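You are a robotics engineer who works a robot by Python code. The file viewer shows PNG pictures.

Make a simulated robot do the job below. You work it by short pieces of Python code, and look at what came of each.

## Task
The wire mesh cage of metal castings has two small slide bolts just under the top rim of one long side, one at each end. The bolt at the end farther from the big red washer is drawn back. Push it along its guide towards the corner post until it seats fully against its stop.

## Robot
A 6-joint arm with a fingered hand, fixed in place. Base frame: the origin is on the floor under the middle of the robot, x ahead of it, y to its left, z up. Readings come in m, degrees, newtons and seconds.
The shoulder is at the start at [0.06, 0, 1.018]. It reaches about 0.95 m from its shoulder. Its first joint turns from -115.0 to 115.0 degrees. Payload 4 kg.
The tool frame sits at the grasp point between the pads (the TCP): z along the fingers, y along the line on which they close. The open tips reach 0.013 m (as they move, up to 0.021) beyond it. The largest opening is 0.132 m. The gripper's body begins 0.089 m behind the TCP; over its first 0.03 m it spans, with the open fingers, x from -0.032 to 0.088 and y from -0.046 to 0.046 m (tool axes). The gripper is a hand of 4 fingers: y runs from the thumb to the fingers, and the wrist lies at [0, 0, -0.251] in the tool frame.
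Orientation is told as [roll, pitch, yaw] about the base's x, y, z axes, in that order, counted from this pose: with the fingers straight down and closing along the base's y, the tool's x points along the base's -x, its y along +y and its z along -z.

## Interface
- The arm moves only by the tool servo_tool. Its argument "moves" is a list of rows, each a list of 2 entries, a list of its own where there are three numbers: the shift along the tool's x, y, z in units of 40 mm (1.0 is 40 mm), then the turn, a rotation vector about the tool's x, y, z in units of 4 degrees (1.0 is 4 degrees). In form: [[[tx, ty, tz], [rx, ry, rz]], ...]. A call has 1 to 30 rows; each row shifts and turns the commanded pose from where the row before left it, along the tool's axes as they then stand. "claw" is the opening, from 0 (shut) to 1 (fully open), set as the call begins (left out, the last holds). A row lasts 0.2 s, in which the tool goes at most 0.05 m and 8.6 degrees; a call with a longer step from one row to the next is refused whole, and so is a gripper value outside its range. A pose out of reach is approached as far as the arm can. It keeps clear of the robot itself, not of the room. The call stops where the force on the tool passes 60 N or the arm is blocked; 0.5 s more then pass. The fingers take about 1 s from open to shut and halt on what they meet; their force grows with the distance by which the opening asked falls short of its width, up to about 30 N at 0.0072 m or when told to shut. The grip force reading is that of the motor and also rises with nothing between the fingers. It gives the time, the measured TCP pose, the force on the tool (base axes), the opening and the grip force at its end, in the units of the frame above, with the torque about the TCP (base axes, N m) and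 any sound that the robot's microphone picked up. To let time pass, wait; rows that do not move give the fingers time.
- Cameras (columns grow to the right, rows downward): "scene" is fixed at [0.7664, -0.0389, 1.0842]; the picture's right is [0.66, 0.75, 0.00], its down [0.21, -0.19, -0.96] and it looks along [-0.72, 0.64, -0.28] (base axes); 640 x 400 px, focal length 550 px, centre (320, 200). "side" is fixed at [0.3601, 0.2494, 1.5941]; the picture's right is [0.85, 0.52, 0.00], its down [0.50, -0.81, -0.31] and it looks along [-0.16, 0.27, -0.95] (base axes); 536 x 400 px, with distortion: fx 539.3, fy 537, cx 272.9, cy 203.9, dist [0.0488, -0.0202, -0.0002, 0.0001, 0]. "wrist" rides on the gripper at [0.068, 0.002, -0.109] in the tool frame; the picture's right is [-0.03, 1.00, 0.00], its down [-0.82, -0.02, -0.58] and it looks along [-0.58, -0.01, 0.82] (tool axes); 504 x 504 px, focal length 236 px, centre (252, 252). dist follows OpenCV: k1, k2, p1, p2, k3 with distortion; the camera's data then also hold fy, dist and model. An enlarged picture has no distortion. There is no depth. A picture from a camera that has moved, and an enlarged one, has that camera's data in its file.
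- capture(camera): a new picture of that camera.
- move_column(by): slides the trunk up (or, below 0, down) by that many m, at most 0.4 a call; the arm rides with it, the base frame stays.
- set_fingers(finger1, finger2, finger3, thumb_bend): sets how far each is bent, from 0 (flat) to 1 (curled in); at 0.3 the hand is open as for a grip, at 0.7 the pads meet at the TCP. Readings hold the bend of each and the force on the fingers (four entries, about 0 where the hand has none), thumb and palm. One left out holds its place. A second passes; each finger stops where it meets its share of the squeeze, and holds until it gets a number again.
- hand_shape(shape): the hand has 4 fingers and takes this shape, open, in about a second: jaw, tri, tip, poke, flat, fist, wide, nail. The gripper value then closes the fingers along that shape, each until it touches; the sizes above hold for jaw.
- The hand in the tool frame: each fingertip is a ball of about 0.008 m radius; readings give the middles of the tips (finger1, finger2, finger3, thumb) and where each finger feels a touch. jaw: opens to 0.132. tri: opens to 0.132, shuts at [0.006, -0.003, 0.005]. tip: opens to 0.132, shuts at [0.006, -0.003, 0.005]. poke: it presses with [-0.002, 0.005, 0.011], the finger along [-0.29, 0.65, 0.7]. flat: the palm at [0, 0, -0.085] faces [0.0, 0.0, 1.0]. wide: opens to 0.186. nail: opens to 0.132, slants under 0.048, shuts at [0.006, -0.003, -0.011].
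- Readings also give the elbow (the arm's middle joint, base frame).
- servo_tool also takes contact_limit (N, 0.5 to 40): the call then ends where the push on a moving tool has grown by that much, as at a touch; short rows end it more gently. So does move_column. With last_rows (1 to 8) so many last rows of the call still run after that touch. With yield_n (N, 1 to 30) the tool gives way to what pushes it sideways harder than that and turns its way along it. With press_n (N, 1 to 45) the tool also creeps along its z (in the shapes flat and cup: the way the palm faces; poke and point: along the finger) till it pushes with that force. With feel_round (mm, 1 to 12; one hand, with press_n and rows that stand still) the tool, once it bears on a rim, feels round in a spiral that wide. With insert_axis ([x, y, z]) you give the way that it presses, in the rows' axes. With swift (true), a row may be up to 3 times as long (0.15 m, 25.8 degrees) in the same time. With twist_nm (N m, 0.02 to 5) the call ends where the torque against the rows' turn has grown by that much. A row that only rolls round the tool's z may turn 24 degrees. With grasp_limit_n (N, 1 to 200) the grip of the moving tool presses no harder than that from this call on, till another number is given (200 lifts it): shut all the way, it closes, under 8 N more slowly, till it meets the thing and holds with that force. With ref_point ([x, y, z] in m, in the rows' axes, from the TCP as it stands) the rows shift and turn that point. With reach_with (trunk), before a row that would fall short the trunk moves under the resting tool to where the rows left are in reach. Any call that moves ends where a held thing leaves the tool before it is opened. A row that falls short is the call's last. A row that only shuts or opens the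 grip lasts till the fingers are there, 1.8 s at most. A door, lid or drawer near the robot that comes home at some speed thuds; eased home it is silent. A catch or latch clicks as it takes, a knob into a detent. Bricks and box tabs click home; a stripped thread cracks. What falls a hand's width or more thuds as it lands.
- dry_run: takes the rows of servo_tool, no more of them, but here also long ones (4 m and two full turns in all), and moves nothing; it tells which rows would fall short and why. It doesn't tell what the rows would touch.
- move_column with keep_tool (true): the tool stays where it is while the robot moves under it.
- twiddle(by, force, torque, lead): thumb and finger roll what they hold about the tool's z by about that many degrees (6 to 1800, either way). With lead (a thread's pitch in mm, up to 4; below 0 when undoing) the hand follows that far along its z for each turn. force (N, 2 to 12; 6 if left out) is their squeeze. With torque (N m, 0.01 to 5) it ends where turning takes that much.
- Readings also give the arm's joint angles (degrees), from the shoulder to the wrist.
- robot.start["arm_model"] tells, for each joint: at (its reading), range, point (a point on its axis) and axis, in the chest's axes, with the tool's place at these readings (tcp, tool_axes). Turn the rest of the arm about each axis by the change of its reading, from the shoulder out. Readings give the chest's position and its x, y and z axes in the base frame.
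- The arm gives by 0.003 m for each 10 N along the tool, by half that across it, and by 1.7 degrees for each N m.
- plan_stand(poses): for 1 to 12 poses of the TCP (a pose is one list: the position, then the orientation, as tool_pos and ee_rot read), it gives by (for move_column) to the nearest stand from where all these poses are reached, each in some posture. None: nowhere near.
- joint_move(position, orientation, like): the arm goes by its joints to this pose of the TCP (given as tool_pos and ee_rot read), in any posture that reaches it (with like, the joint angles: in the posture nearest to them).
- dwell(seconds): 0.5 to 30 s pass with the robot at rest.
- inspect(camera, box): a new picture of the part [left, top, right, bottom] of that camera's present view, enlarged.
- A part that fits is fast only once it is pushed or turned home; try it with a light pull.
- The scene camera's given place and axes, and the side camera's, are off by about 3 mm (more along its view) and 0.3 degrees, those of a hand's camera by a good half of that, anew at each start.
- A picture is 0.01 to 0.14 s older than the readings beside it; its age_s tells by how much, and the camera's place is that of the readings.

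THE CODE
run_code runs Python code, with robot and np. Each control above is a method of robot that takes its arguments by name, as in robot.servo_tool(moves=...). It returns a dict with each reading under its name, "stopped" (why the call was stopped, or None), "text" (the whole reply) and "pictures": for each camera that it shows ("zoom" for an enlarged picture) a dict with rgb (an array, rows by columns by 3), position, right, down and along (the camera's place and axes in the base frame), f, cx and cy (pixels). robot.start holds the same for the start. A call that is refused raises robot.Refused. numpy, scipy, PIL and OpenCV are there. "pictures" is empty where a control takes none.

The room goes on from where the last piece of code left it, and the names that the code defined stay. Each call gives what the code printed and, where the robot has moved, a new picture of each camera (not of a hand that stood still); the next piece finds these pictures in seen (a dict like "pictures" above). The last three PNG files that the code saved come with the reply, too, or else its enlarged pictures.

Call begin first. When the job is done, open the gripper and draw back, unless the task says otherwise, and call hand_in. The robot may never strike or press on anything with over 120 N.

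Request:
begin()

```text
The code runs in /workdir/runs/start0.
time: 0.0
tool_pos: [-0.0121, 0.4834, 0.9381]
ee_rot: [0.0, 0.0, -0.1]
wrist_force: [0.6, 0.8, 0.6]
ft_torque: [0.01, 0.01, -0.03]
width: 0.132
gripper_force: 0.1
shape: jaw
bend: [0.3, 0.3, 0.3, 0.3]
finger forces: [0.0, 0.0, 0.1, 0.0, 0.0, 0.1]
fingertips: [[0.0183, 0.0748, 0.0055], [-0.0178, 0.0739, 0.0046], [-0.0186, -0.0738, 0.0051], [0.0182, -0.0734, 0.0043]]
joint angles: [-98.5, 29.6, 0.0, 96.8, 0.0, 53.6, 8.5]
elbow: [0.0274, 0.2219, 1.3369]
trunk travel left (down, up): [-0.725, 0.265]
chest position: [0.0004, 0.0007, 1.018]
chest axes: [[1.0, -0.0002, 0.0], [0.0002, 1.0, 0.0], [0.0, 0.0, 1.0]]
at 0 s; pictures: scene, wrist, side
```

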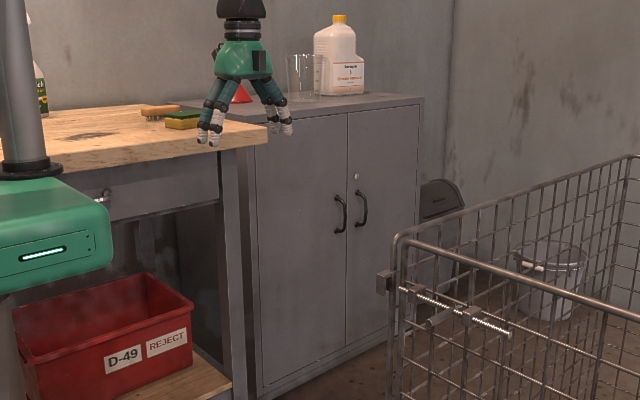

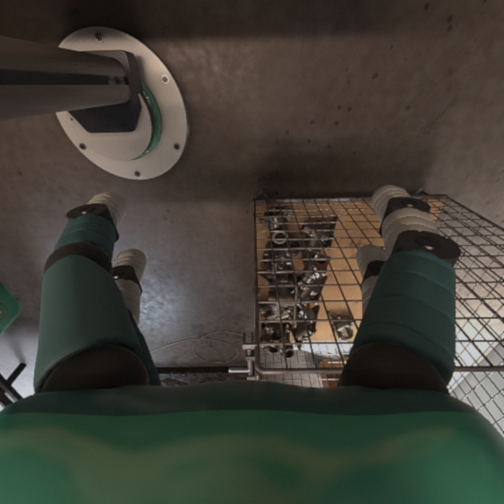

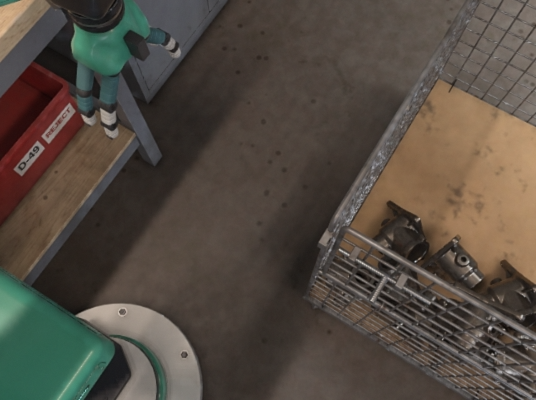

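```python
import numpy as np
from PIL import Image
print(robot.start.keys())
print(robot.start['arm_model'])
for k,v in robot.start['pictures'].items():
    print(k,{a:b for a,b in v.items() if a!='rgb'})
r=robot.inspect(camera='scene',box=[360,230,540,360])
r=robot.inspect(camera='side',box=[300,200,460,330])
r=robot.inspect(camera='wrist',box=[200,290,340,400])
```

```text
dict_keys(['stopped', 'text', 'time', 'tool_pos', 'ee_rot', 'wrist_force', 'ft_torque', 'width', 'gripper_force', 'shape', 'bend', 'finger forces', 'fingertips', 'joint angles', 'elbow', 'trunk travel left (down, up)', 'chest position', 'chest axes', 'pictures', 'arm_model'])
{'at': [-98.5, 29.61, 0.0, 96.82, -0.01, 53.56, 8.51], 'range': [[-112.0, 112.0], [-18.0, 155.0], [0.0, 0.0], [2.0, 147.0], [-164.0, 164.0], [-115.0, 115.0], [-172.0, 172.0]], 'point': [[0.06, 0.0, -0.1], [0.06, 0.0, 0.0], [0.0515, 0.0572, 0.1017], [0.0267, 0.2226, 0.3205], [0.0121, 0.3209, 0.2934], [-0.0122, 0.4833, 0.1722], [-0.0122, 0.4833, 0.1022]], 'axis': [[0.0, 0.0, -1.0], [-0.989, -0.1478, 0.0], [0.0, 0.0, 0.0], [-0.989, -0.1478, 0.0], [-0.1189, 0.7957, -0.5939], [-0.989, -0.1478, -0.0001], [0.0001, 0.0, -1.0]], 'slides': [False, False, False, False, False, False, False], 'tcp': [-0.0122, 0.4833, -0.0791], 'tool_axes': [[-1.0, 0.0001, -0.0001], [0.0001, 1.0, 0.0], [0.0001, 0.0, -1.0]]}
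scene {'position': array([ 0.7664, -0.0389,  1.0842]), 'right': array([0.6639, 0.7478, 0.    ]), 'down': array([ 0.209 , -0.1856, -0.9601]), 'along': array([-0.718 ,  0.6375, -0.2795]), 'f': 549.5, 'cx': 320.0, 'cy': 200.0, 'age_s': 0.079}
wrist {'position': array([-0.0807,  0.484 ,  1.0475]), 'right': array([2.550e-02, 9.997e-01, 5.000e-04]), 'down': array([ 0.8173, -0.0211,  0.5757]), 'along': array([ 0.5757, -0.0142, -0.8176]), 'f': 236.2, 'cx': 252.0, 'cy': 252.0, 'age_s': 0.043}
side {'position': array([0.3601, 0.2494, 1.5941]), 'right': array([0.8519, 0.5236, 0.    ]), 'down': array([ 0.497 , -0.8087, -0.3145]), 'along': array([-0.1647,  0.268 , -0.9493]), 'f': 539.3, 'cx': 272.9, 'cy': 203.9, 'fy': 537.0, 'dist': array([ 0.0488, -0.0202, -0.0002,  0.0001,  0.    ]), 'model': 'radial', 'age_s': 0.094}
at 0 s; pictures: 002_zoom.png, 003_zoom.png, 004_zoom.png
```

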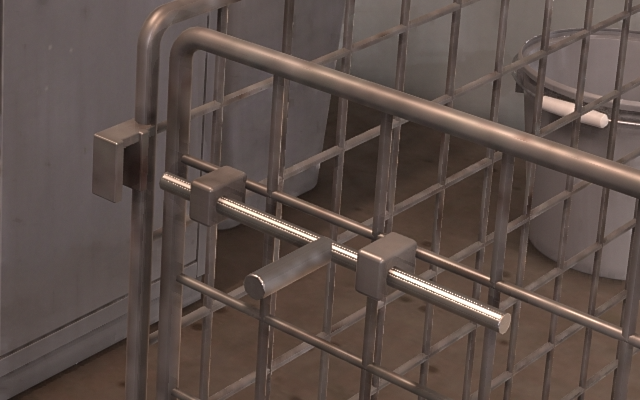

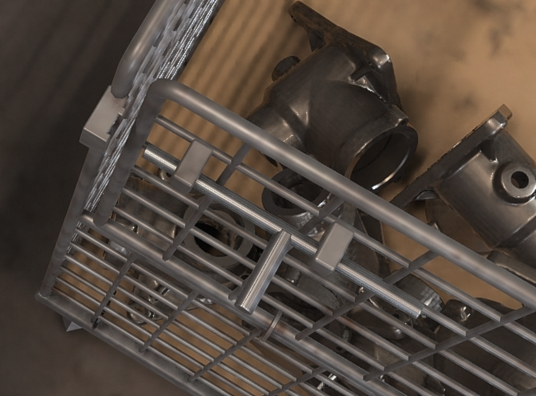

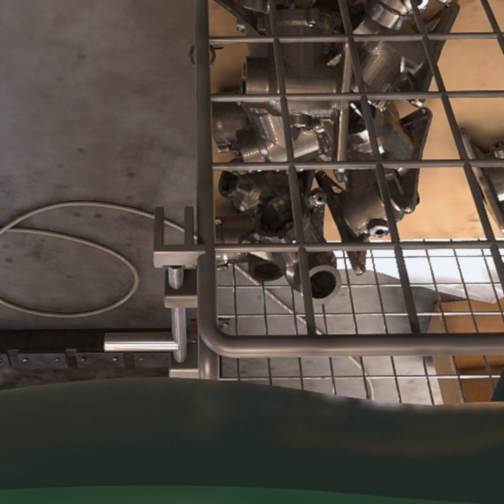

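```python
import cv2
from scipy.spatial.transform import Rotation as Rot
def ray(c,u,v):
    if 'dist' in c and c.get('dist') is not None:
        K=np.array([[c['f'],0,c['cx']],[0,c.get('fy',c['f']),c['cy']],[0,0,1]])
        x,y=cv2.undistortPoints(np.array([[[u,v]]],float),K,np.array(c['dist'])).ravel()
    else:
        x=(u-c['cx'])/c['f']; y=(v-c['cy'])/c.get('fy',c['f'])
    d=np.array(c['along'])+x*np.array(c['right'])+y*np.array(c['down'])
    return np.array(c['position']),d/np.linalg.norm(d)
def tri(*obs):
    A=np.zeros((3,3));b=np.zeros(3);rs=[]
    for c,u,v in obs:
        p,d=ray(c,u,v);M=np.eye(3)-np.outer(d,d);A+=M;b+=M@p;rs.append((p,M))
    X=np.linalg.solve(A,b)
    return X.round(4),[round(float(np.linalg.norm(M@(X-p))),4) for p,M in rs]
def proj(c,X):
    d=np.array(X)-c['position'];z=d@c['along']
    return (c['cx']+c['f']*(d@c['right'])/z, c['cy']+c.get('fy',c['f'])*(d@c['down'])/z)
zs=robot.inspect(camera='scene',box=[360,230,540,360])['pictures']['zoom']
zd=robot.inspect(camera='side',box=[300,200,460,330])['pictures']['zoom']
zw=robot.inspect(camera='wrist',box=[200,290,340,400])['pictures']['zoom']
for z in (zs,zd,zw): print({a:b for a,b in z.items() if a!='rgb'})
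print('handle tip',tri((zs,255,287),(zd,243,307),(zw,105,343)))
print('handle root',tri((zs,328,250),(zd,285,236),(zw,178,343)))
print('bolt tail',tri((zs,504,323),(zd,420,313)))
print('bolt nose',tri((zs,165,181),(zd,146,152)))
print('guide1',tri((zs,218,178),(zd,194,161)))
print('guide2',tri((zs,387,248),(zd,335,243)))
print('keeper',tri((zs,122,132),(zd,104,112)))
```

```text
{'position': array([ 0.7664, -0.0389,  1.0842]), 'right': array([0.6639, 0.7478, 0.    ]), 'down': array([ 0.209 , -0.1856, -0.9601]), 'along': array([-0.718 ,  0.6375, -0.2795]), 'f': 1690.8, 'cx': -80.0, 'cy': -92.3, 'age_s': 0.079}
{'position': array([0.3601, 0.2494, 1.5941]), 'right': array([0.8519, 0.5236, 0.    ]), 'down': array([ 0.497 , -0.8087, -0.3145]), 'along': array([-0.1647,  0.268 , -0.9493]), 'f': 1637.4, 'cx': -55.5, 'cy': 11.9, 'age_s': 0.094}
{'position': array([-0.0807,  0.484 ,  1.0475]), 'right': array([2.550e-02, 9.997e-01, 5.000e-04]), 'down': array([ 0.8173, -0.0211,  0.5757]), 'along': array([ 0.5757, -0.0142, -0.8176]), 'f': 850.3, 'cx': 187.2, 'cy': -82.8, 'age_s': 0.043}
handle tip (array([0.4269, 0.4248, 0.7747]), [0.0026, 0.0024, 0.0035])
handle root (array([0.4282, 0.4682, 0.7748]), [0.0027, 0.0019, 0.0027])
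bolt tail (array([0.5028, 0.471 , 0.7743]), [0.0012, 0.0012])
bolt nose (array([0.3462, 0.4713, 0.7739]), [0.0009, 0.0009])
guide1 (array([0.3692, 0.4777, 0.7814]), [0.0006, 0.0006])
guide2 (array([0.4497, 0.4782, 0.7807]), [0.0009, 0.0009])
keeper (array([0.3179, 0.4751, 0.7858]), [0.001, 0.001])
at 0 s; pictures: 005_zoom.png, 006_zoom.png, 007_zoom.png
```

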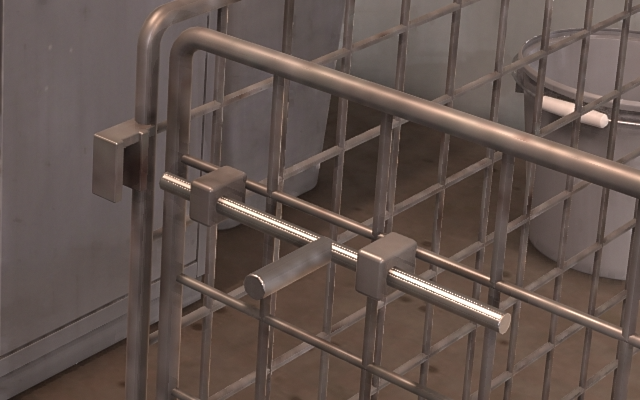

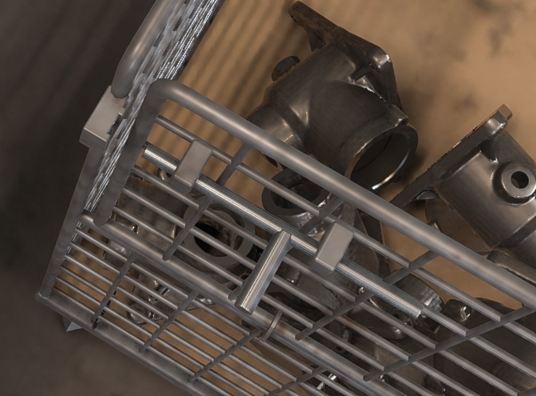

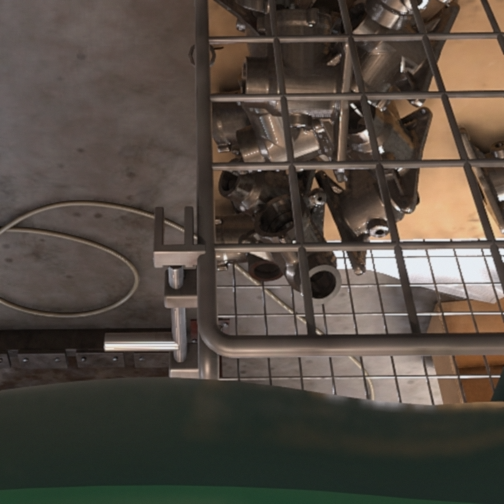

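```python
R0=np.diag([-1.,1,-1])
def Rm(rpy): return Rot.from_euler('xyz',rpy,degrees=True).as_matrix()@R0
def rpy(R): return Rot.from_matrix(R@R0.T).as_euler('xyz',degrees=True)
state={'r':robot.start}
def show(r):
    print({k:r[k] for k in ('stopped','time','tool_pos','ee_rot','wrist_force','ft_torque','width','joint angles','elbow') if k in r})
def rows_to(p1,R1,step=0.03,ang=6,p0=None,Rs=None):
    r=state['r']
    p=np.array(r['tool_pos']) if p0 is None else np.array(p0); R=Rm(r['ee_rot']) if Rs is None else Rs
    p1=np.array(p1,float)
    rv=Rot.from_matrix(R.T@R1).as_rotvec()
    n=int(max(1,np.ceil(np.linalg.norm(p1-p)/step),np.ceil(np.degrees(np.linalg.norm(rv))/ang)))
    rows=[];dp=(p1-p)/n;dR=Rot.from_rotvec(rv/n).as_matrix()
    for i in range(n):
        rows.append([list(map(float,R.T@dp/0.04)),list(map(float,np.degrees(rv/n)/4))])
        R=R@dR
    return rows
def go(p1,R1,step=0.03,ang=6,**kw):
    rows=rows_to(p1,R1,step,ang)
    for i in range(0,len(rows),30):
        r=robot.servo_tool(moves=rows[i:i+30],**kw); state['r']=r
        if r['stopped']: break
    show(r); return r
def dry(p1,R1):
    r=robot.dry_run(moves=rows_to(p1,R1)[:30]); print(r['text'])
dry([0.35,0.42,1.12],Rm([0,-15,0]))
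```

```text
every row is in reach
fingertips at the last pose, as now bent (base frame): [[0.334, 0.495, 1.111], [0.369, 0.495, 1.12], [0.369, 0.347, 1.121], [0.334, 0.347, 1.111]]
at 0 s; pictures: scene, wrist, side
```

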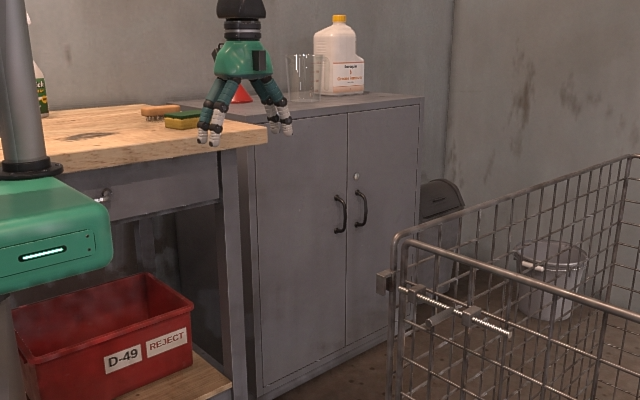

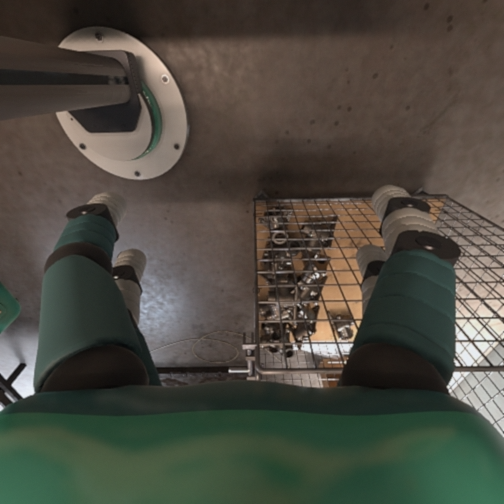

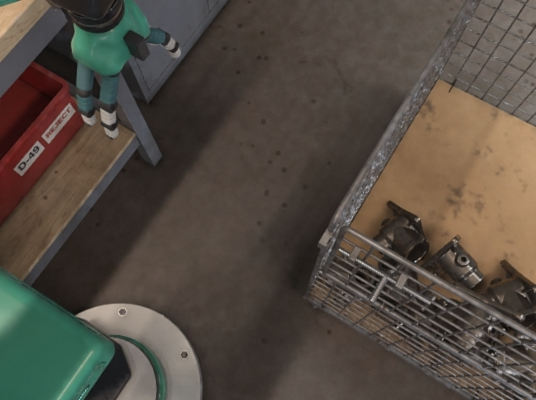

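```python
r=go([0.36,0.40,1.04],Rm([0,-15,0]))
```

```text
{'stopped': None, 'time': 3.3, 'tool_pos': [0.3581, 0.4011, 1.0405], 'ee_rot': [0.0, -14.6, 0.2], 'wrist_force': [-0.2, -0.9, -0.1], 'ft_torque': [0.02, -0.01, -0.01], 'width': 0.132, 'joint angles': [-59.6, 21.0, 0.0, 92.2, -14.5, 60.0, -24.2], 'elbow': [0.1495, 0.1478, 1.3694]}
at 3 s; pictures: scene, wrist, side
```

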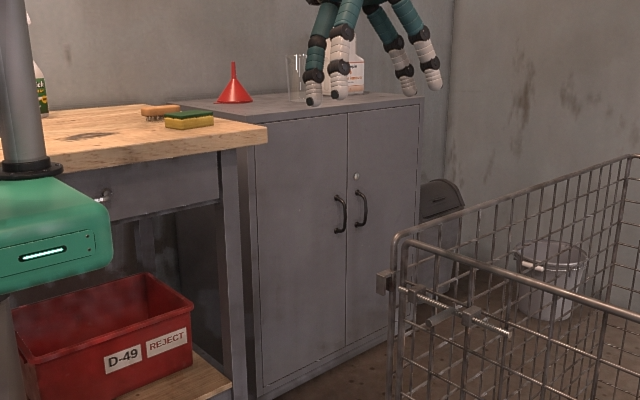

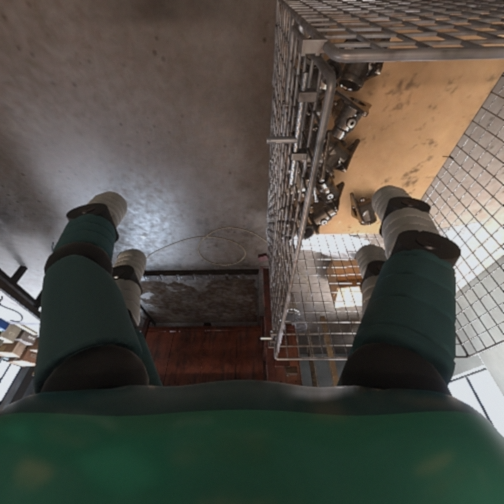

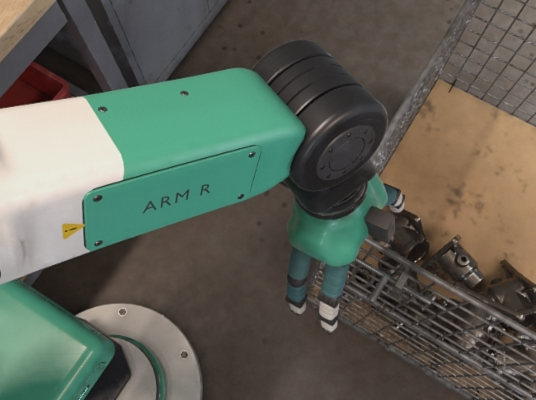

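```python
za=robot.inspect(camera='wrist',box=[240,280,330,370])['pictures']['zoom']
zb=robot.inspect(camera='wrist',box=[230,30,380,180])['pictures']['zoom']
zc=robot.inspect(camera='wrist',box=[220,170,430,380])['pictures']['zoom']
```

```text
at 3 s; pictures: 012_zoom.png, 013_zoom.png, 014_zoom.png
```

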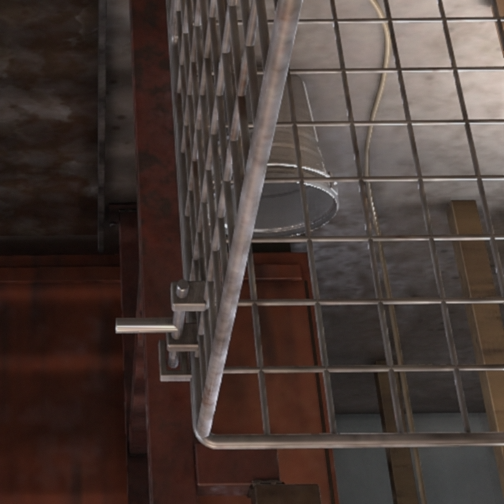

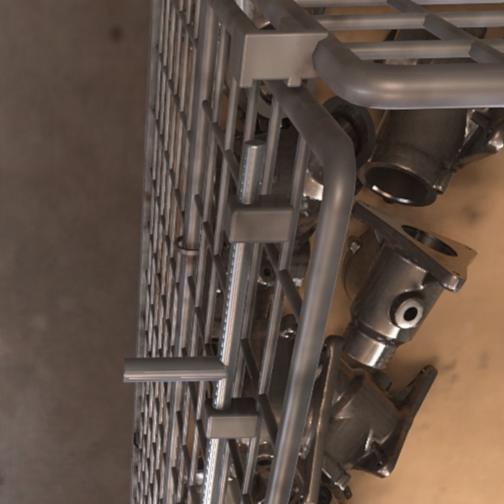

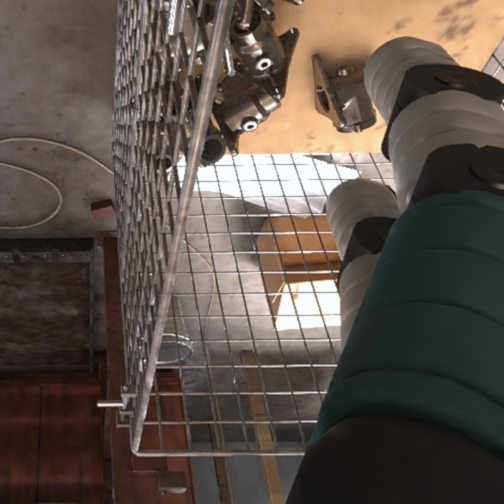

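```python
r=go([0.42,0.36,0.93],Rm([0,0,0]))
r=robot.hand_shape(shape='poke'); state['r']=r
print(r['text'])
z=robot.inspect(camera='scene',box=[240,0,500,240])
```

```text
{'stopped': None, 'time': 4.8, 'tool_pos': [0.4219, 0.3614, 0.9313], 'ee_rot': [-0.3, -0.5, -0.2], 'wrist_force': [-0.3, 0.2, -0.6], 'ft_torque': [0.05, -0.01, 0.0], 'width': 0.132, 'joint angles': [-45.1, 33.1, 0.0, 92.1, -0.6, 54.6, -44.3], 'elbow': [0.2333, 0.174, 1.3213]}
time: 6.4
tool_pos: [0.422, 0.3616, 0.9313]
ee_rot: [-0.3, -0.6, -0.2]
wrist_force: [0.7, -0.6, 0.3]
ft_torque: [0.0, -0.01, 0.01]
width: 0.0
gripper_force: 0.1
shape: poke
bend: [0.81, 0.8, 0.8, 0.32]
finger forces: [0.0, 0.0, 0.0, 0.1, 0.1, 0.0]
fingertips: [[0.0178, 0.0092, -0.0316], [-0.0183, 0.0101, -0.03], [-0.0185, -0.0101, -0.0298], [0.0012, 0.0035, 0.0053]]
joint angles: [-45.2, 33.0, 0.0, 92.2, -0.7, 54.5, -44.2]
elbow: [0.2343, 0.1718, 1.3247]
trunk travel left (down, up): [-0.725, 0.265]
chest position: [0.0004, 0.0007, 1.018]
chest axes: [[1.0, 0.0, 0.0], [0.0, 1.0, 0.0], [0.0, 0.0, 1.0]]
at 6 s; pictures: scene, wrist, side, 017_zoom.png
```

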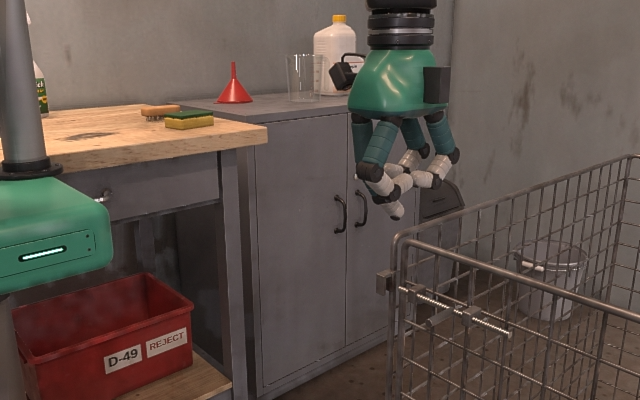

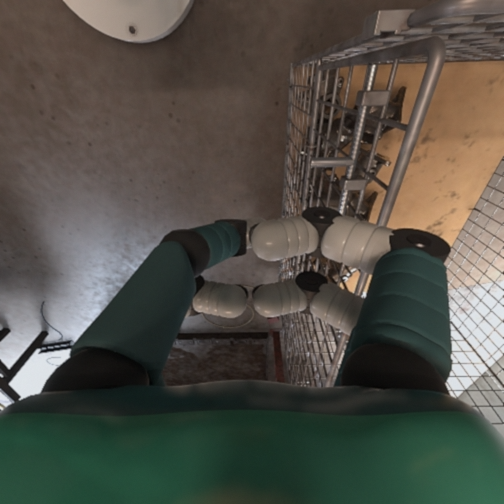

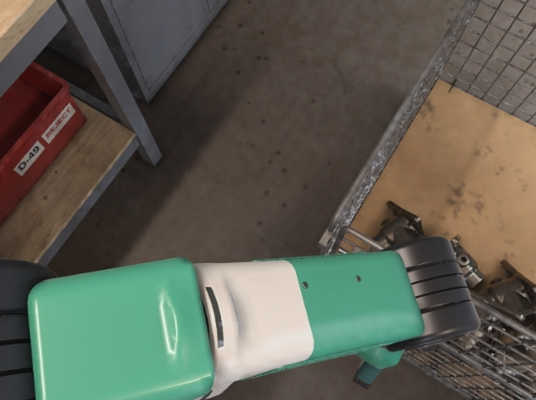

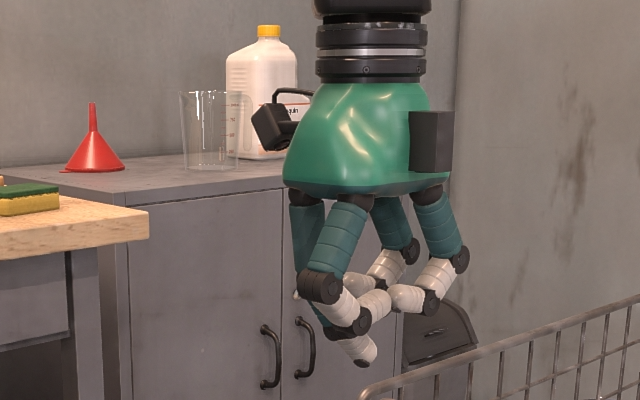

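```python
Rp=Rot.from_euler('x',25,degrees=True).as_matrix()@Rm([0,0,90])
print(rpy(Rp), Rp@np.array([-0.29,0.65,0.7]))
dry([0.46,0.38,0.86],Rp)
r=go([0.46,0.38,0.86],Rp)
```

```text
[ 1.27222187e-14 -2.50000000e+01  9.00000000e+01] [-0.65        0.55866204 -0.51185616]
would fall short: row 16 (row 16: joint 6 at its end (1 is at the shoulder); short by 0.005 m and 6.0 degrees; another posture of the arm reaches the last pose; with reach_with the robot looks for a place from which the rows are in reach)
fingertips at the last pose, as now bent (base frame): [[0.451, 0.349, 0.881], [0.45, 0.382, 0.894], [0.47, 0.382, 0.894], [0.456, 0.38, 0.855]]
{'stopped': None, 'time': 9.9, 'tool_pos': [0.4587, 0.3783, 0.8648], 'ee_rot': [1.4, -23.9, 84.0], 'wrist_force': [-0.3, 0.6, 0.1], 'ft_torque': [0.01, 0.02, 0.04], 'width': 0.0, 'joint angles': [-35.1, 37.2, 0.0, 104.2, 40.4, 29.9, -173.2], 'elbow': [0.2755, 0.1507, 1.3063]}
at 10 s; pictures: scene, wrist, side
```

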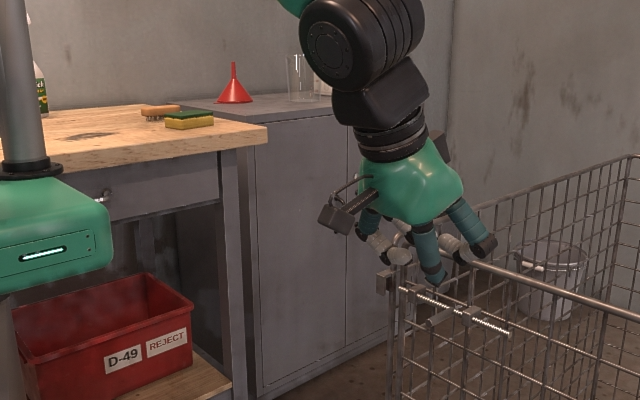

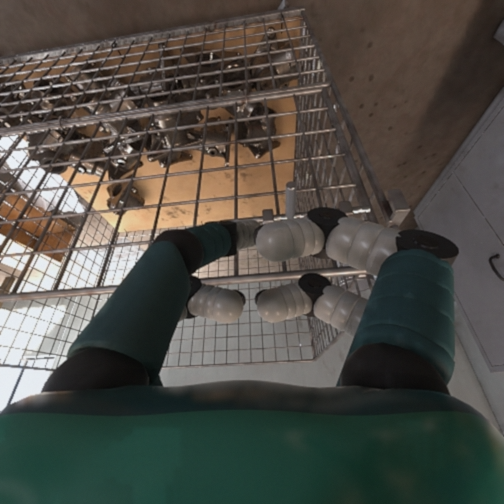

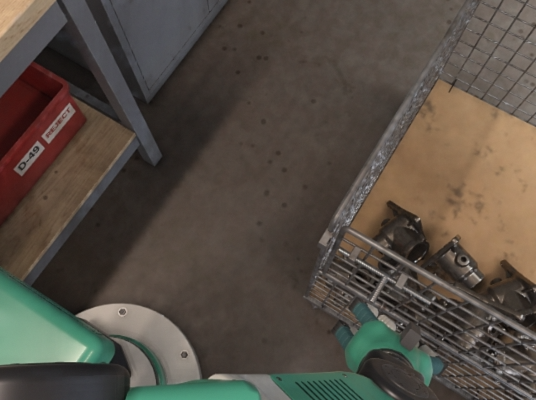

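```python
from scipy.optimize import least_squares
am=robot.start['arm_model']
def fk(q,chest):
    p=np.array(am['tcp']);R=np.array(am['tool_axes']).T
    for i in range(6,-1,-1):
        a=np.array(am['axis'][i]); 
        if np.linalg.norm(a)<.5: continue
        Q=Rot.from_rotvec(a/np.linalg.norm(a)*np.radians(q[i]-am['at'][i])).as_matrix()
        c=np.array(am['point'][i]); p=c+Q@(p-c); R=Q@R
    return p+chest,R
def ik(p,R,q0,chest):
    def f(q):
        pp,RR=fk(q,chest); return np.r_[(pp-p)*5,Rot.from_matrix(RR@R.T).as_rotvec(),q[2]*.01]
    s=least_squares(f,q0); return s.x.round(1),round(s.cost,6)
r=state['r'];ch=np.array(r['chest position']);print(ch,fk(r['joint angles'],ch)[0],r['tool_pos'])
for dz in (0,-0.15):
  for tilt in (10,15,20):
    for lean in (0,10,20):
        R=Rot.from_euler('x',tilt,degrees=True).as_matrix()@Rot.from_euler('y',lean,degrees=True).as_matrix()@Rm([0,0,90])
        print(dz,tilt,lean,(R@np.array([-0.29,0.65,0.7])).round(2),[ik(np.array([x,0.44,0.778]),R,r['joint angles'],ch+[0,0,dz])[0][[4,5,6]] for x in (0.47,0.39)])
```

```text
[4.000e-04 7.000e-04 1.018e+00] [0.45807212 0.37937645 0.86483766] [0.4587, 0.3783, 0.8648]
0 10 0 [-0.65  0.41 -0.64] [array([  12. ,   36.9, -145.2]), array([  13.9,   27.5, -141.8])]
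0 10 10 [-0.76  0.39 -0.52] [array([  18.1,   51.4, -151.4]), array([  22. ,   40.5, -151.2])]
0 10 20 [-0.85  0.36 -0.38] [array([  21.8,   66.8, -153.7]), array([  26. ,   54.1, -155.4])]
0 15 0 [-0.65  0.46 -0.6 ] [array([  21.2,   31.9, -154.8]), array([  26.8,   22.3, -155.4])]
0 15 10 [-0.76  0.43 -0.48] [array([  24.9,   46.9, -159. ]), array([  30.7,   36.3, -161.2])]
0 15 20 [-0.85  0.39 -0.35] [array([  26.9,   62.5, -160.1]), array([  32.2,   50.4, -163.4])]
0 20 0 [-0.65  0.51 -0.56] [array([  33.4,   28. , -167.6]), array([  45.8,   19. , -175.4])]
0 20 10 [-0.76  0.47 -0.44] [array([  32.8,   43.4, -168. ]), array([  41.4,   33.4, -173.4])]
0 20 20 [-0.85  0.42 -0.31] [array([  32.5,   59. , -167.2]), array([  39.2,   47.6, -172.3])]
-0.15 10 0 [-0.65  0.41 -0.64] [array([   8.7,   55.2, -140.6]), array([   8.7,   47. , -135.3])]
-0.15 10 10 [-0.76  0.39 -0.52] [array([  15.1,   68.6, -145.5]), array([  16.6,   58.4, -143. ])]
-0.15 10 20 [-0.85  0.36 -0.38] [array([  20.1,   83. , -147.3]), array([  22.1,   70.4, -147.3])]
-0.15 15 0 [-0.65  0.46 -0.6 ] [array([  14.5,   49.7, -146.1]), array([  15. ,   41.3, -141.8])]
-0.15 15 10 [-0.76  0.43 -0.48] [array([  20.1,   63.5, -150.7]), array([  22.1,   53.6, -149.2])]
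-0.15 15 20 [-0.85  0.39 -0.35] [array([  24.2,   77.9, -152.3]), array([  26.7,   66.1, -153.1])]
-0.15 20 0 [-0.65  0.51 -0.56] [array([  21.6,   44.8, -153.1]), array([  23.2,   36.3, -150.3])]
-0.15 20 10 [-0.76  0.47 -0.44] [array([  25.7,   59. , -156.8]), array([  28.7,   49.3, -156.6])]
-0.15 20 20 [-0.85  0.42 -0.31] [array([  28.7,   73.5, -157.9]), array([  31.8,   62.4, -159.6])]
at 10 s; pictures: none, as the robot has not moved
```

```python
Rp=Rot.from_euler('x',15,degrees=True).as_matrix()@Rot.from_euler('y',10,degrees=True).as_matrix()@Rm([0,0,90])
r=go([0.46,0.38,0.87],Rp,ang=4)
r=go([0.47,0.42,0.845],Rp,step=0.015,contact_limit=5)
print(r['text'])
w1=robot.inspect(camera='wrist',box=[220,100,420,300])['pictures']['zoom']
s1=robot.inspect(camera='scene',box=[360,210,540,350])['pictures']['zoom']
```

```text
{'stopped': None, 'time': 11.1, 'tool_pos': [0.4597, 0.3792, 0.8697], 'ee_rot': [10.2, -14.5, 90.2], 'wrist_force': [-0.1, 0.7, 0.3], 'ft_torque': [0.0, 0.04, -0.01], 'width': 0.0, 'joint angles': [-35.6, 43.3, 0.0, 87.3, 22.7, 51.8, -160.4], 'elbow': [0.2995, 0.1722, 1.2759]}
{'stopped': None, 'time': 13.5, 'tool_pos': [0.4703, 0.4219, 0.8443], 'ee_rot': [10.0, -14.8, 90.3], 'wrist_force': [0.1, -0.3, 0.2], 'ft_torque': [0.0, -0.01, 0.0], 'width': 0.0, 'joint angles': [-38.3, 49.4, 0.0, 79.5, 22.7, 52.2, -157.5], 'elbow': [0.3124, 0.1964, 1.2427]}
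time: 13.5
tool_pos: [0.4703, 0.4219, 0.8443]
ee_rot: [10.0, -14.8, 90.3]
wrist_force: [0.1, -0.3, 0.2]
ft_torque: [0.0, -0.01, 0.0]
width: 0.0
gripper_force: 0.0
shape: poke
bend: [0.8, 0.8, 0.81, 0.31]
finger forces: [0.1, 0.0, 0.1, 0.1, 0.0, 0.0]
fingertips: [[0.0181, 0.0113, -0.0332], [-0.0183, 0.0107, -0.0329], [-0.0176, -0.0109, -0.0326], [0.0002, 0.0001, 0.005]]
joint angles: [-38.3, 49.4, 0.0, 79.5, 22.7, 52.2, -157.5]
elbow: [0.3124, 0.1964, 1.2427]
joints allow a turn about the tool's z of: [330.0, -10.0]
trunk travel left (down, up): [-0.725, 0.265]
chest position: [0.0004, 0.0007, 1.018]
chest axes: [[1.0, 0.0, 0.0], [0.0, 1.0, 0.0], [0.0, 0.0, 1.0]]
at 14 s; pictures: scene, wrist, side, 024_zoom.png, 025_zoom.png
```

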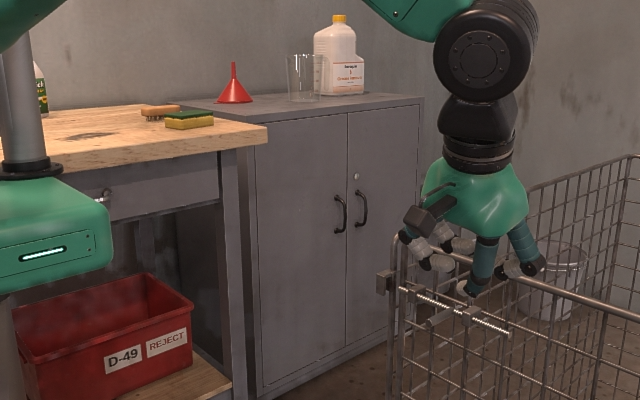

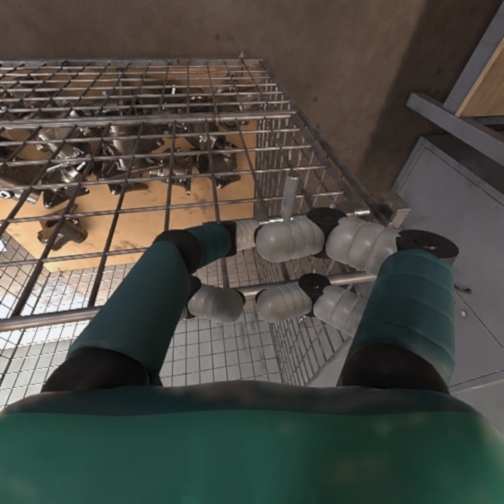

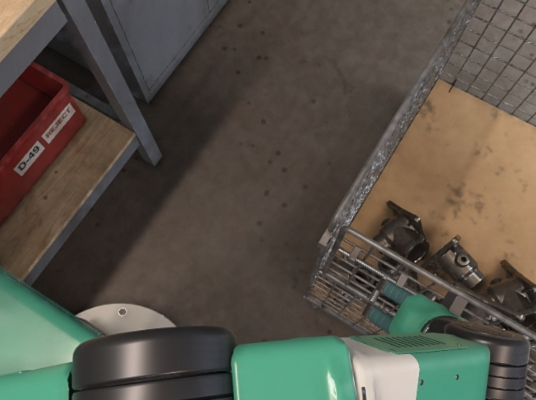

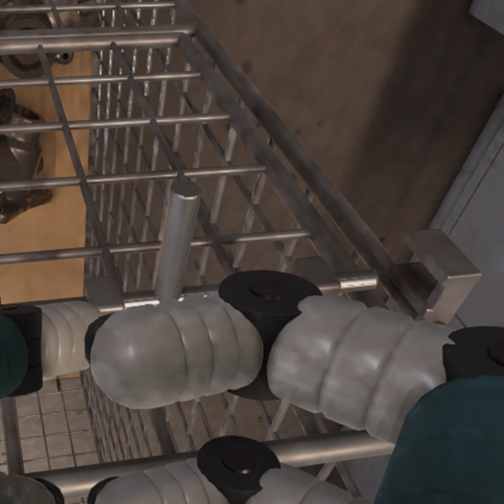

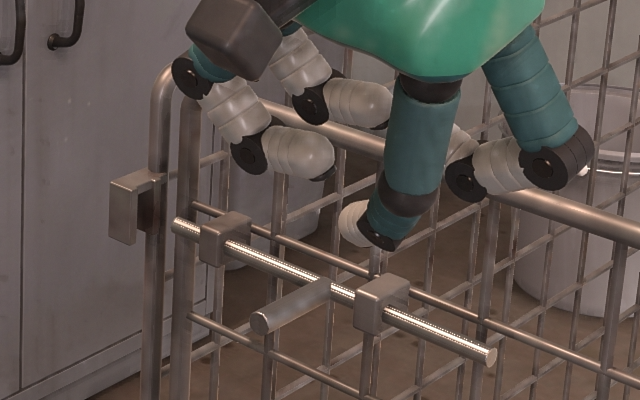

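```python
print('handle tip',tri((s1,259,323),(w1,186,187)))
print('handle tip',tri((s1,259,323),(w1,186,187),(zb,125,370),(zd,243,307)))
print('handle tip wrist only',tri((w1,186,187),(zb,125,370),(zw,105,343)))
print('nose',tri((s1,175,225),(w1,375,283),(zb,255,143)))
r=state['r'];R=Rm(r['ee_rot']);tip=np.array(r['tool_pos'])+R@np.array(r['fingertips'][3])
print(tip,proj(s1,tip),proj(w1,tip))
for f in r['fingertips'][:3]:
    t=np.array(r['tool_pos'])+R@np.array(f);print(t,proj(s1,t),proj(w1,t))
```

```text
handle tip (array([0.4238, 0.4295, 0.7717]), [0.0021, 0.0021])
handle tip (array([0.4262, 0.4256, 0.7756]), [0.0027, 0.0022, 0.0017, 0.0013])
handle tip wrist only (array([0.4249, 0.4233, 0.7769]), [0.0013, 0.0015, 0.0023])
nose (array([0.3456, 0.4696, 0.7771]), [0.0029, 0.003, 0.0009])
[0.46932774 0.42295495 0.83950502] (np.float64(352.3225471359997), np.float64(208.82084506613407)) (np.float64(73.41228708755277), np.float64(347.5040106174814))
[0.46507485 0.39551958 0.87318444] (np.float64(303.4073241216589), np.float64(139.09894455250597)) (np.float64(139.67538859144034), np.float64(378.37039516303264))
[0.46542883 0.43081637 0.8820963 ] (np.float64(364.24196298401193), np.float64(92.04617766782297)) (np.float64(130.12430898354333), np.float64(535.3116000835538))
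[0.48664642 0.43128429 0.87800548] (np.float64(415.11231508432616), np.float64(118.30047310547991)) (np.float64(16.095048789182755), np.float64(533.3415090828662))
at 14 s; pictures: none, as the robot has not moved
```

```python
def tcp_for(tip): return np.array(tip)-Rp@np.array([0,0,0.005])
def tipnow(r=None):
    r=r or state['r']; return (np.array(r['tool_pos'])+Rm(r['ee_rot'])@np.array(r['fingertips'][3])).round(4)
r=go(tcp_for([0.458,0.432,0.79]),Rp,step=0.01,contact_limit=4)
if not r['stopped']: r=go(tcp_for([0.452,0.442,0.775]),Rp,step=0.005,contact_limit=4)
print(tipnow(),r['finger forces'])
w2=robot.inspect(camera='wrist',box=[180,130,400,330])['pictures']['zoom']
s2=robot.inspect(camera='scene',box=[370,250,530,360])['pictures']['zoom']
d2=robot.inspect(camera='side',box=[300,200,460,330])['pictures']['zoom']
```

```text
{'stopped': None, 'time': 16.0, 'tool_pos': [0.4587, 0.4308, 0.7939], 'ee_rot': [9.6, -15.2, 89.8], 'wrist_force': [0.3, -0.7, 0.4], 'ft_torque': [0.0, 0.01, 0.01], 'width': 0.0, 'joint angles': [-39.7, 53.3, 0.0, 82.0, 25.4, 45.4, -159.5], 'elbow': [0.3176, 0.2162, 1.2192]}
{'stopped': None, 'time': 17.3, 'tool_pos': [0.4508, 0.4398, 0.781], 'ee_rot': [10.5, -15.1, 89.6], 'wrist_force': [-0.9, 0.2, 0.5], 'ft_torque': [0.01, 0.0, 0.03], 'width': 0.0, 'joint angles': [-40.6, 55.1, 0.0, 81.0, 26.2, 45.0, -159.2], 'elbow': [0.3185, 0.2235, 1.2136]}
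[0.4498 0.4409 0.7762] [0.0, 0.0, 0.1, 0.0, 0.1, 0.0]
at 17 s; pictures: scene, wrist, side, 029_zoom.png, 030_zoom.png, 031_zoom.png
```

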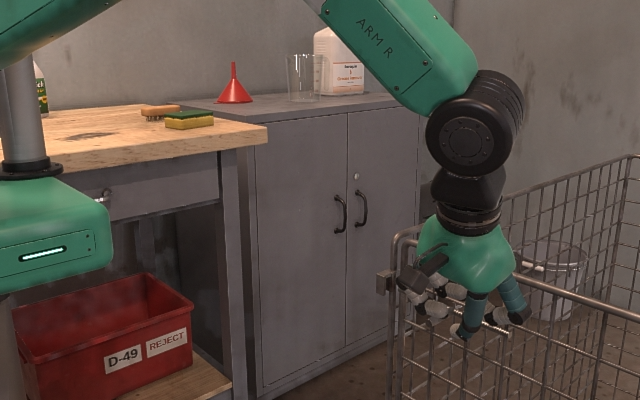

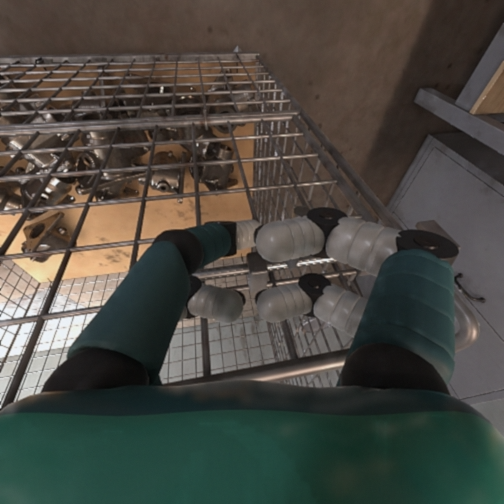

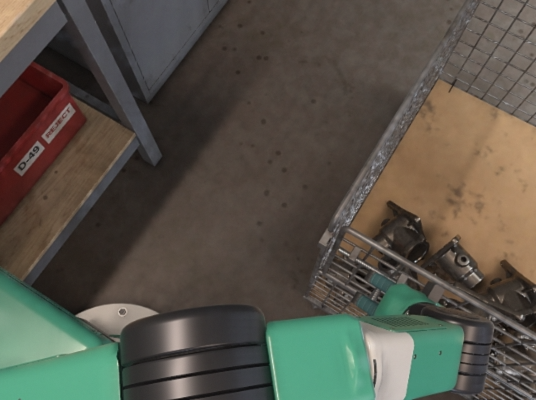

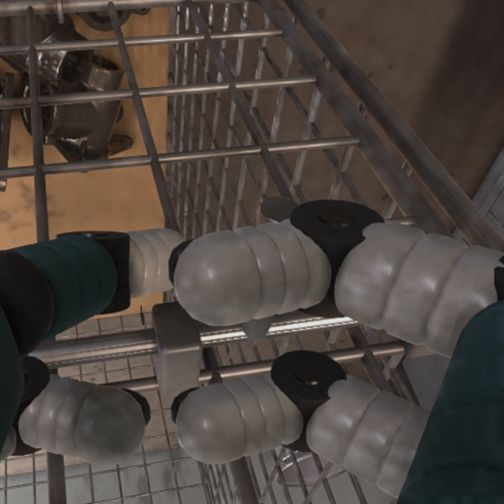

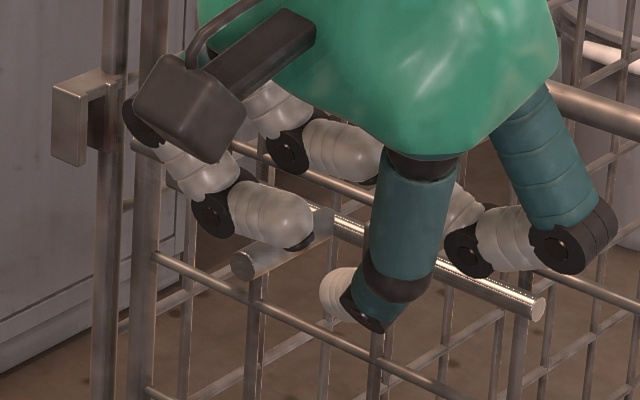

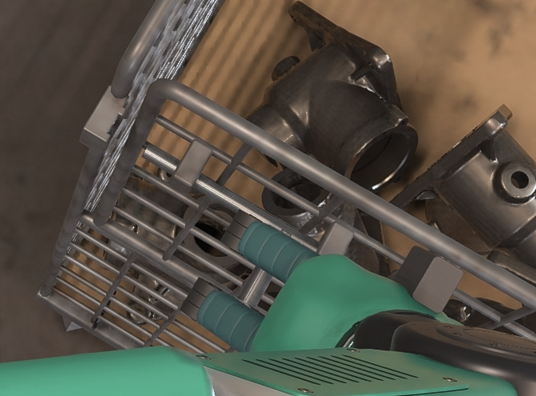

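```python
t=tipnow();print(proj(s2,t),proj(w2,t))
for P in ([0.426,0.425,0.775],[0.426,0.442,0.775],[0.426,0.466,0.775],[0.3456,0.47,0.775],[0.502,0.47,0.775]): print(P,np.round(proj(s2,P)),np.round(proj(w2,P)),np.round(proj(w1,P)))
print(tri((w2,279,207),(w1,186,187),(zb,125,370),(zw,105,343)))
print(tri((w2,279,207),(w1,186,187),(zb,125,370)))
print(tri((w2,279,207),(s2,242,265)))
im=s2['rgb'].copy()
R=Rm(state['r']['ee_rot'])
for f in state['r']['fingertips']:
    P=np.array(state['r']['tool_pos'])+R@np.array(f);u,v=proj(s2,P);rad=s2['f']*0.008/((P-s2['position'])@s2['along'])
    cv2.circle(im,(int(u),int(v)),int(rad),(0,255,0),1)
Image.fromarray(im).resize((1280,800)).save('a.png')
```

```text
(np.float64(326.7942642657822), np.float64(271.51575542006805)) (np.float64(170.48387810743094), np.float64(263.9979766367143))
[0.426, 0.425, 0.775] [233. 263.] [273. 200.] [179. 185.]
[0.426, 0.442, 0.775] [266. 246.] [262. 252.] [171. 232.]
[0.426, 0.466, 0.775] [311. 222.] [249. 312.] [161. 288.]
[0.3456, 0.47, 0.775] [131. 139.] [495. 286.] [365. 276.]
[0.502, 0.47, 0.775] [529. 308.] [-19. 357.] [-53. 318.]
(array([0.425 , 0.4236, 0.7773]), [0.0014, 0.0008, 0.0011, 0.0028])
(array([0.4255, 0.4238, 0.7787]), [0.0005, 0.0005, 0.0])
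(array([0.422 , 0.4334, 0.7695]), [0.0011, 0.0011])
at 17 s; pictures: a.png
```

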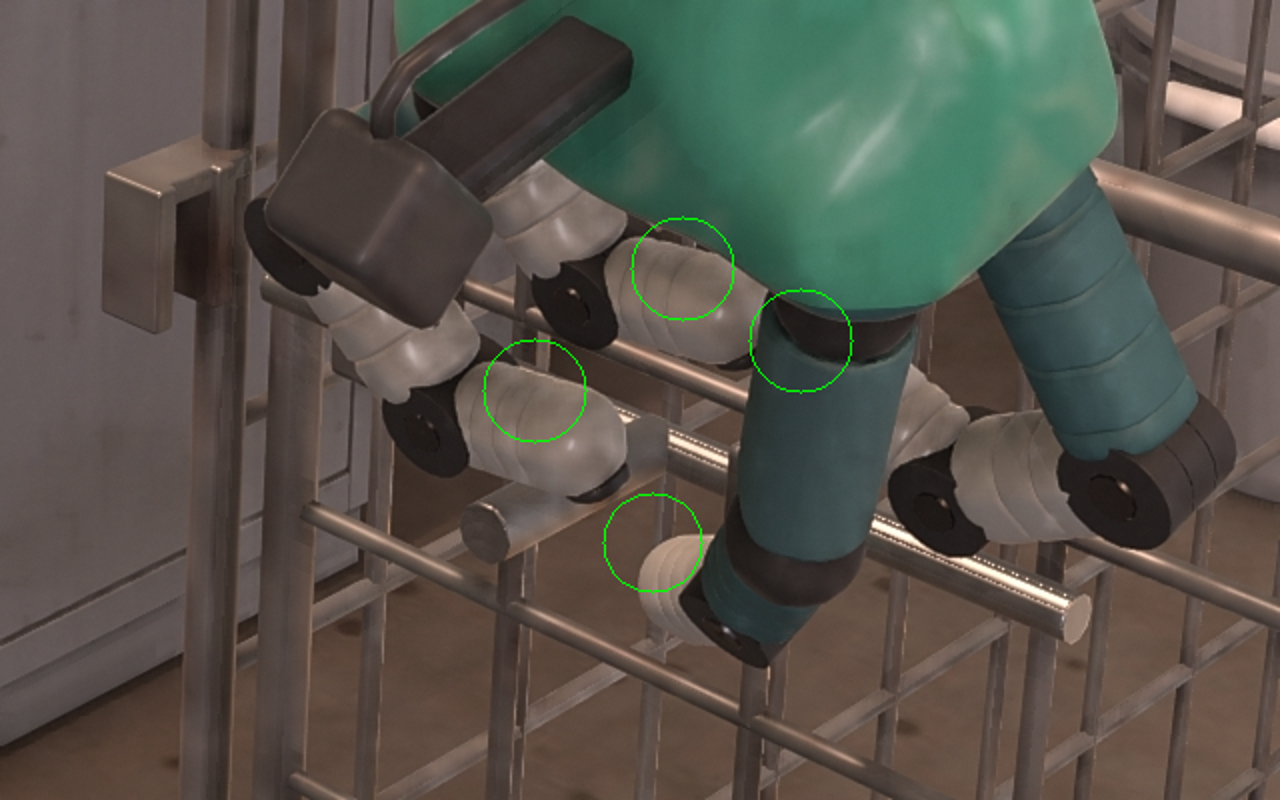

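```python
print(tri((w2,279,207),(s2,242-18,265-23)))
print(tri((w1,186,187),(s1,259-11,323-17)))
print(tri((w2,279,207),(w1,186,187),(zb,125,370),(s2,242-17,265-22)))
print('root',tri((w2,257,328),(zb,226,371),(zw,178,343)))
im=w2['rgb'].copy()
for f in state['r']['fingertips']:
    P=np.array(state['r']['tool_pos'])+R@np.array(f);u,v=proj(w2,P);rad=w2['f']*0.008/((P-w2['position'])@w2['along'])
    cv2.circle(im,(int(u),int(v)),int(rad),(0,255,0),1)
Image.fromarray(im).resize((1008,1008)).save('a.png')
```

```text
(array([0.4301, 0.4153, 0.7878]), [0.0006, 0.0006])
(array([0.4272, 0.4203, 0.784 ]), [0.0001, 0.0001])
(array([0.4252, 0.4231, 0.7806]), [0.0015, 0.0008, 0.0008, 0.0019])
root (array([0.4251, 0.4673, 0.7784]), [0.0015, 0.002, 0.0029])
at 17 s; pictures: a.png
```

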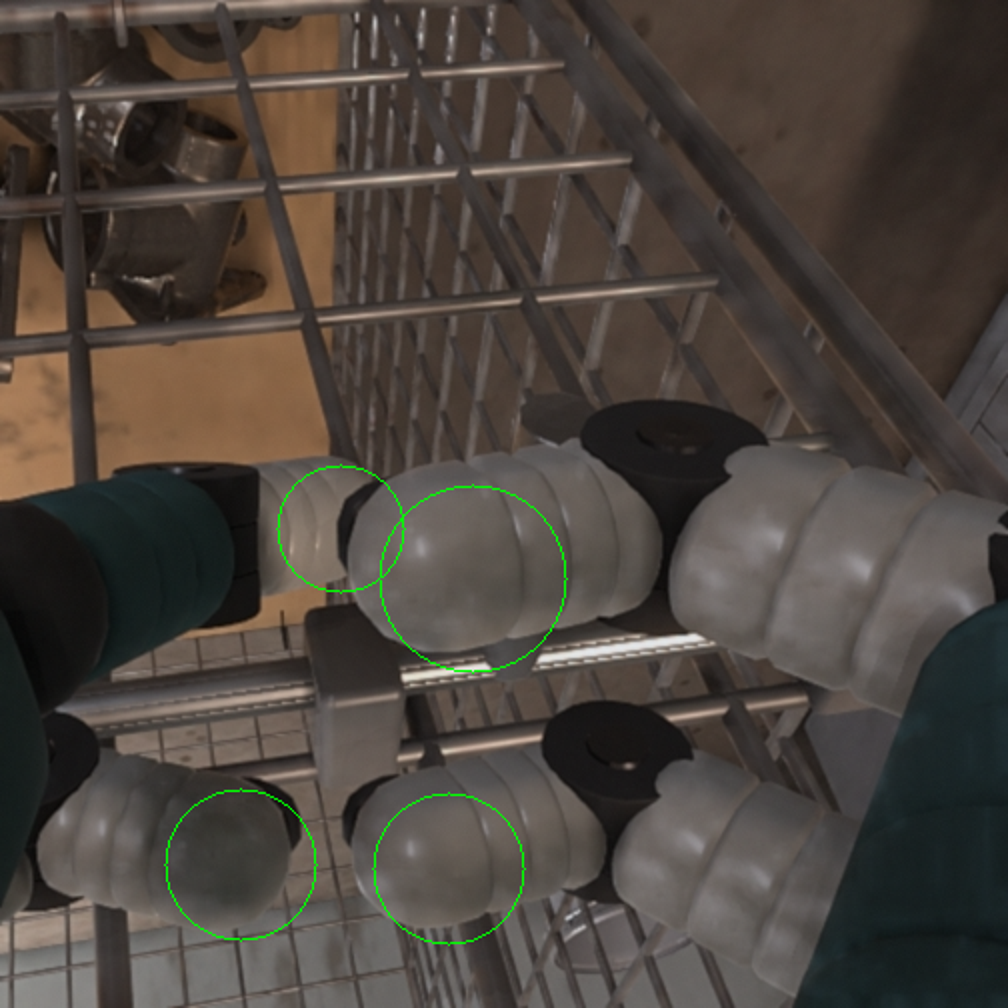

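```python
r=go(tcp_for([0.446,0.443,0.7785]),Rp,step=0.004,contact_limit=4)
print(tipnow())
r=go(tcp_for([0.430,0.443,0.7785]),Rp,step=0.002,contact_limit=4)
print(tipnow());print(r['text'])
w3=robot.inspect(camera='wrist',box=[180,130,400,330])['pictures']['zoom']
s3=robot.inspect(camera='scene',box=[370,250,530,360])['pictures']['zoom']
```

```text
{'stopped': None, 'time': 18.0, 'tool_pos': [0.4478, 0.4412, 0.7835], 'ee_rot': [10.0, -14.8, 90.2], 'wrist_force': [0.0, -0.4, -0.3], 'ft_torque': [-0.03, -0.02, -0.02], 'width': 0.0, 'joint angles': [-41.2, 54.6, 0.0, 81.5, 25.5, 44.7, -158.7], 'elbow': [0.3168, 0.2246, 1.2134]}
[0.4468 0.4423 0.7787]
{'stopped': None, 'time': 20.3, 'tool_pos': [0.4338, 0.4428, 0.7828], 'ee_rot': [9.5, -15.2, 90.3], 'wrist_force': [1.9, -0.7, 0.2], 'ft_torque': [-0.01, 0.02, -0.02], 'width': 0.0, 'joint angles': [-42.2, 53.2, 0.0, 85.1, 27.0, 42.0, -159.6], 'elbow': [0.3102, 0.2262, 1.2222]}
[0.4347 0.4439 0.7772]
time: 20.3
tool_pos: [0.4338, 0.4428, 0.7828]
ee_rot: [9.5, -15.2, 90.3]
wrist_force: [1.9, -0.7, 0.2]
ft_torque: [-0.01, 0.02, -0.02]
width: 0.0
gripper_force: 0.1
shape: poke
bend: [0.8, 0.8, 0.81, 0.31]
finger forces: [0.1, 0.1, 0.1, 0.1, 2.3, 0.0]
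fingertips: [[0.0181, 0.0113, -0.0332], [-0.0183, 0.0107, -0.0329], [-0.0176, -0.0109, -0.0326], [0.0004, -0.0018, 0.0055]]
touch: [-, -, -, [-0.0012, 0.0044, 0.0048]]
joint angles: [-42.2, 53.2, 0.0, 85.1, 27.0, 42.0, -159.6]
elbow: [0.3102, 0.2262, 1.2222]
joints allow a turn about the tool's z of: [330.0, -10.0]
trunk travel left (down, up): [-0.725, 0.265]
chest position: [0.0006, 0.0007, 1.018]
chest axes: [[1.0, 0.0, -0.0002], [0.0, 1.0, 0.0], [0.0002, 0.0, 1.0]]
at 20 s; pictures: scene, wrist, side, 035_zoom.png, 036_zoom.png
```

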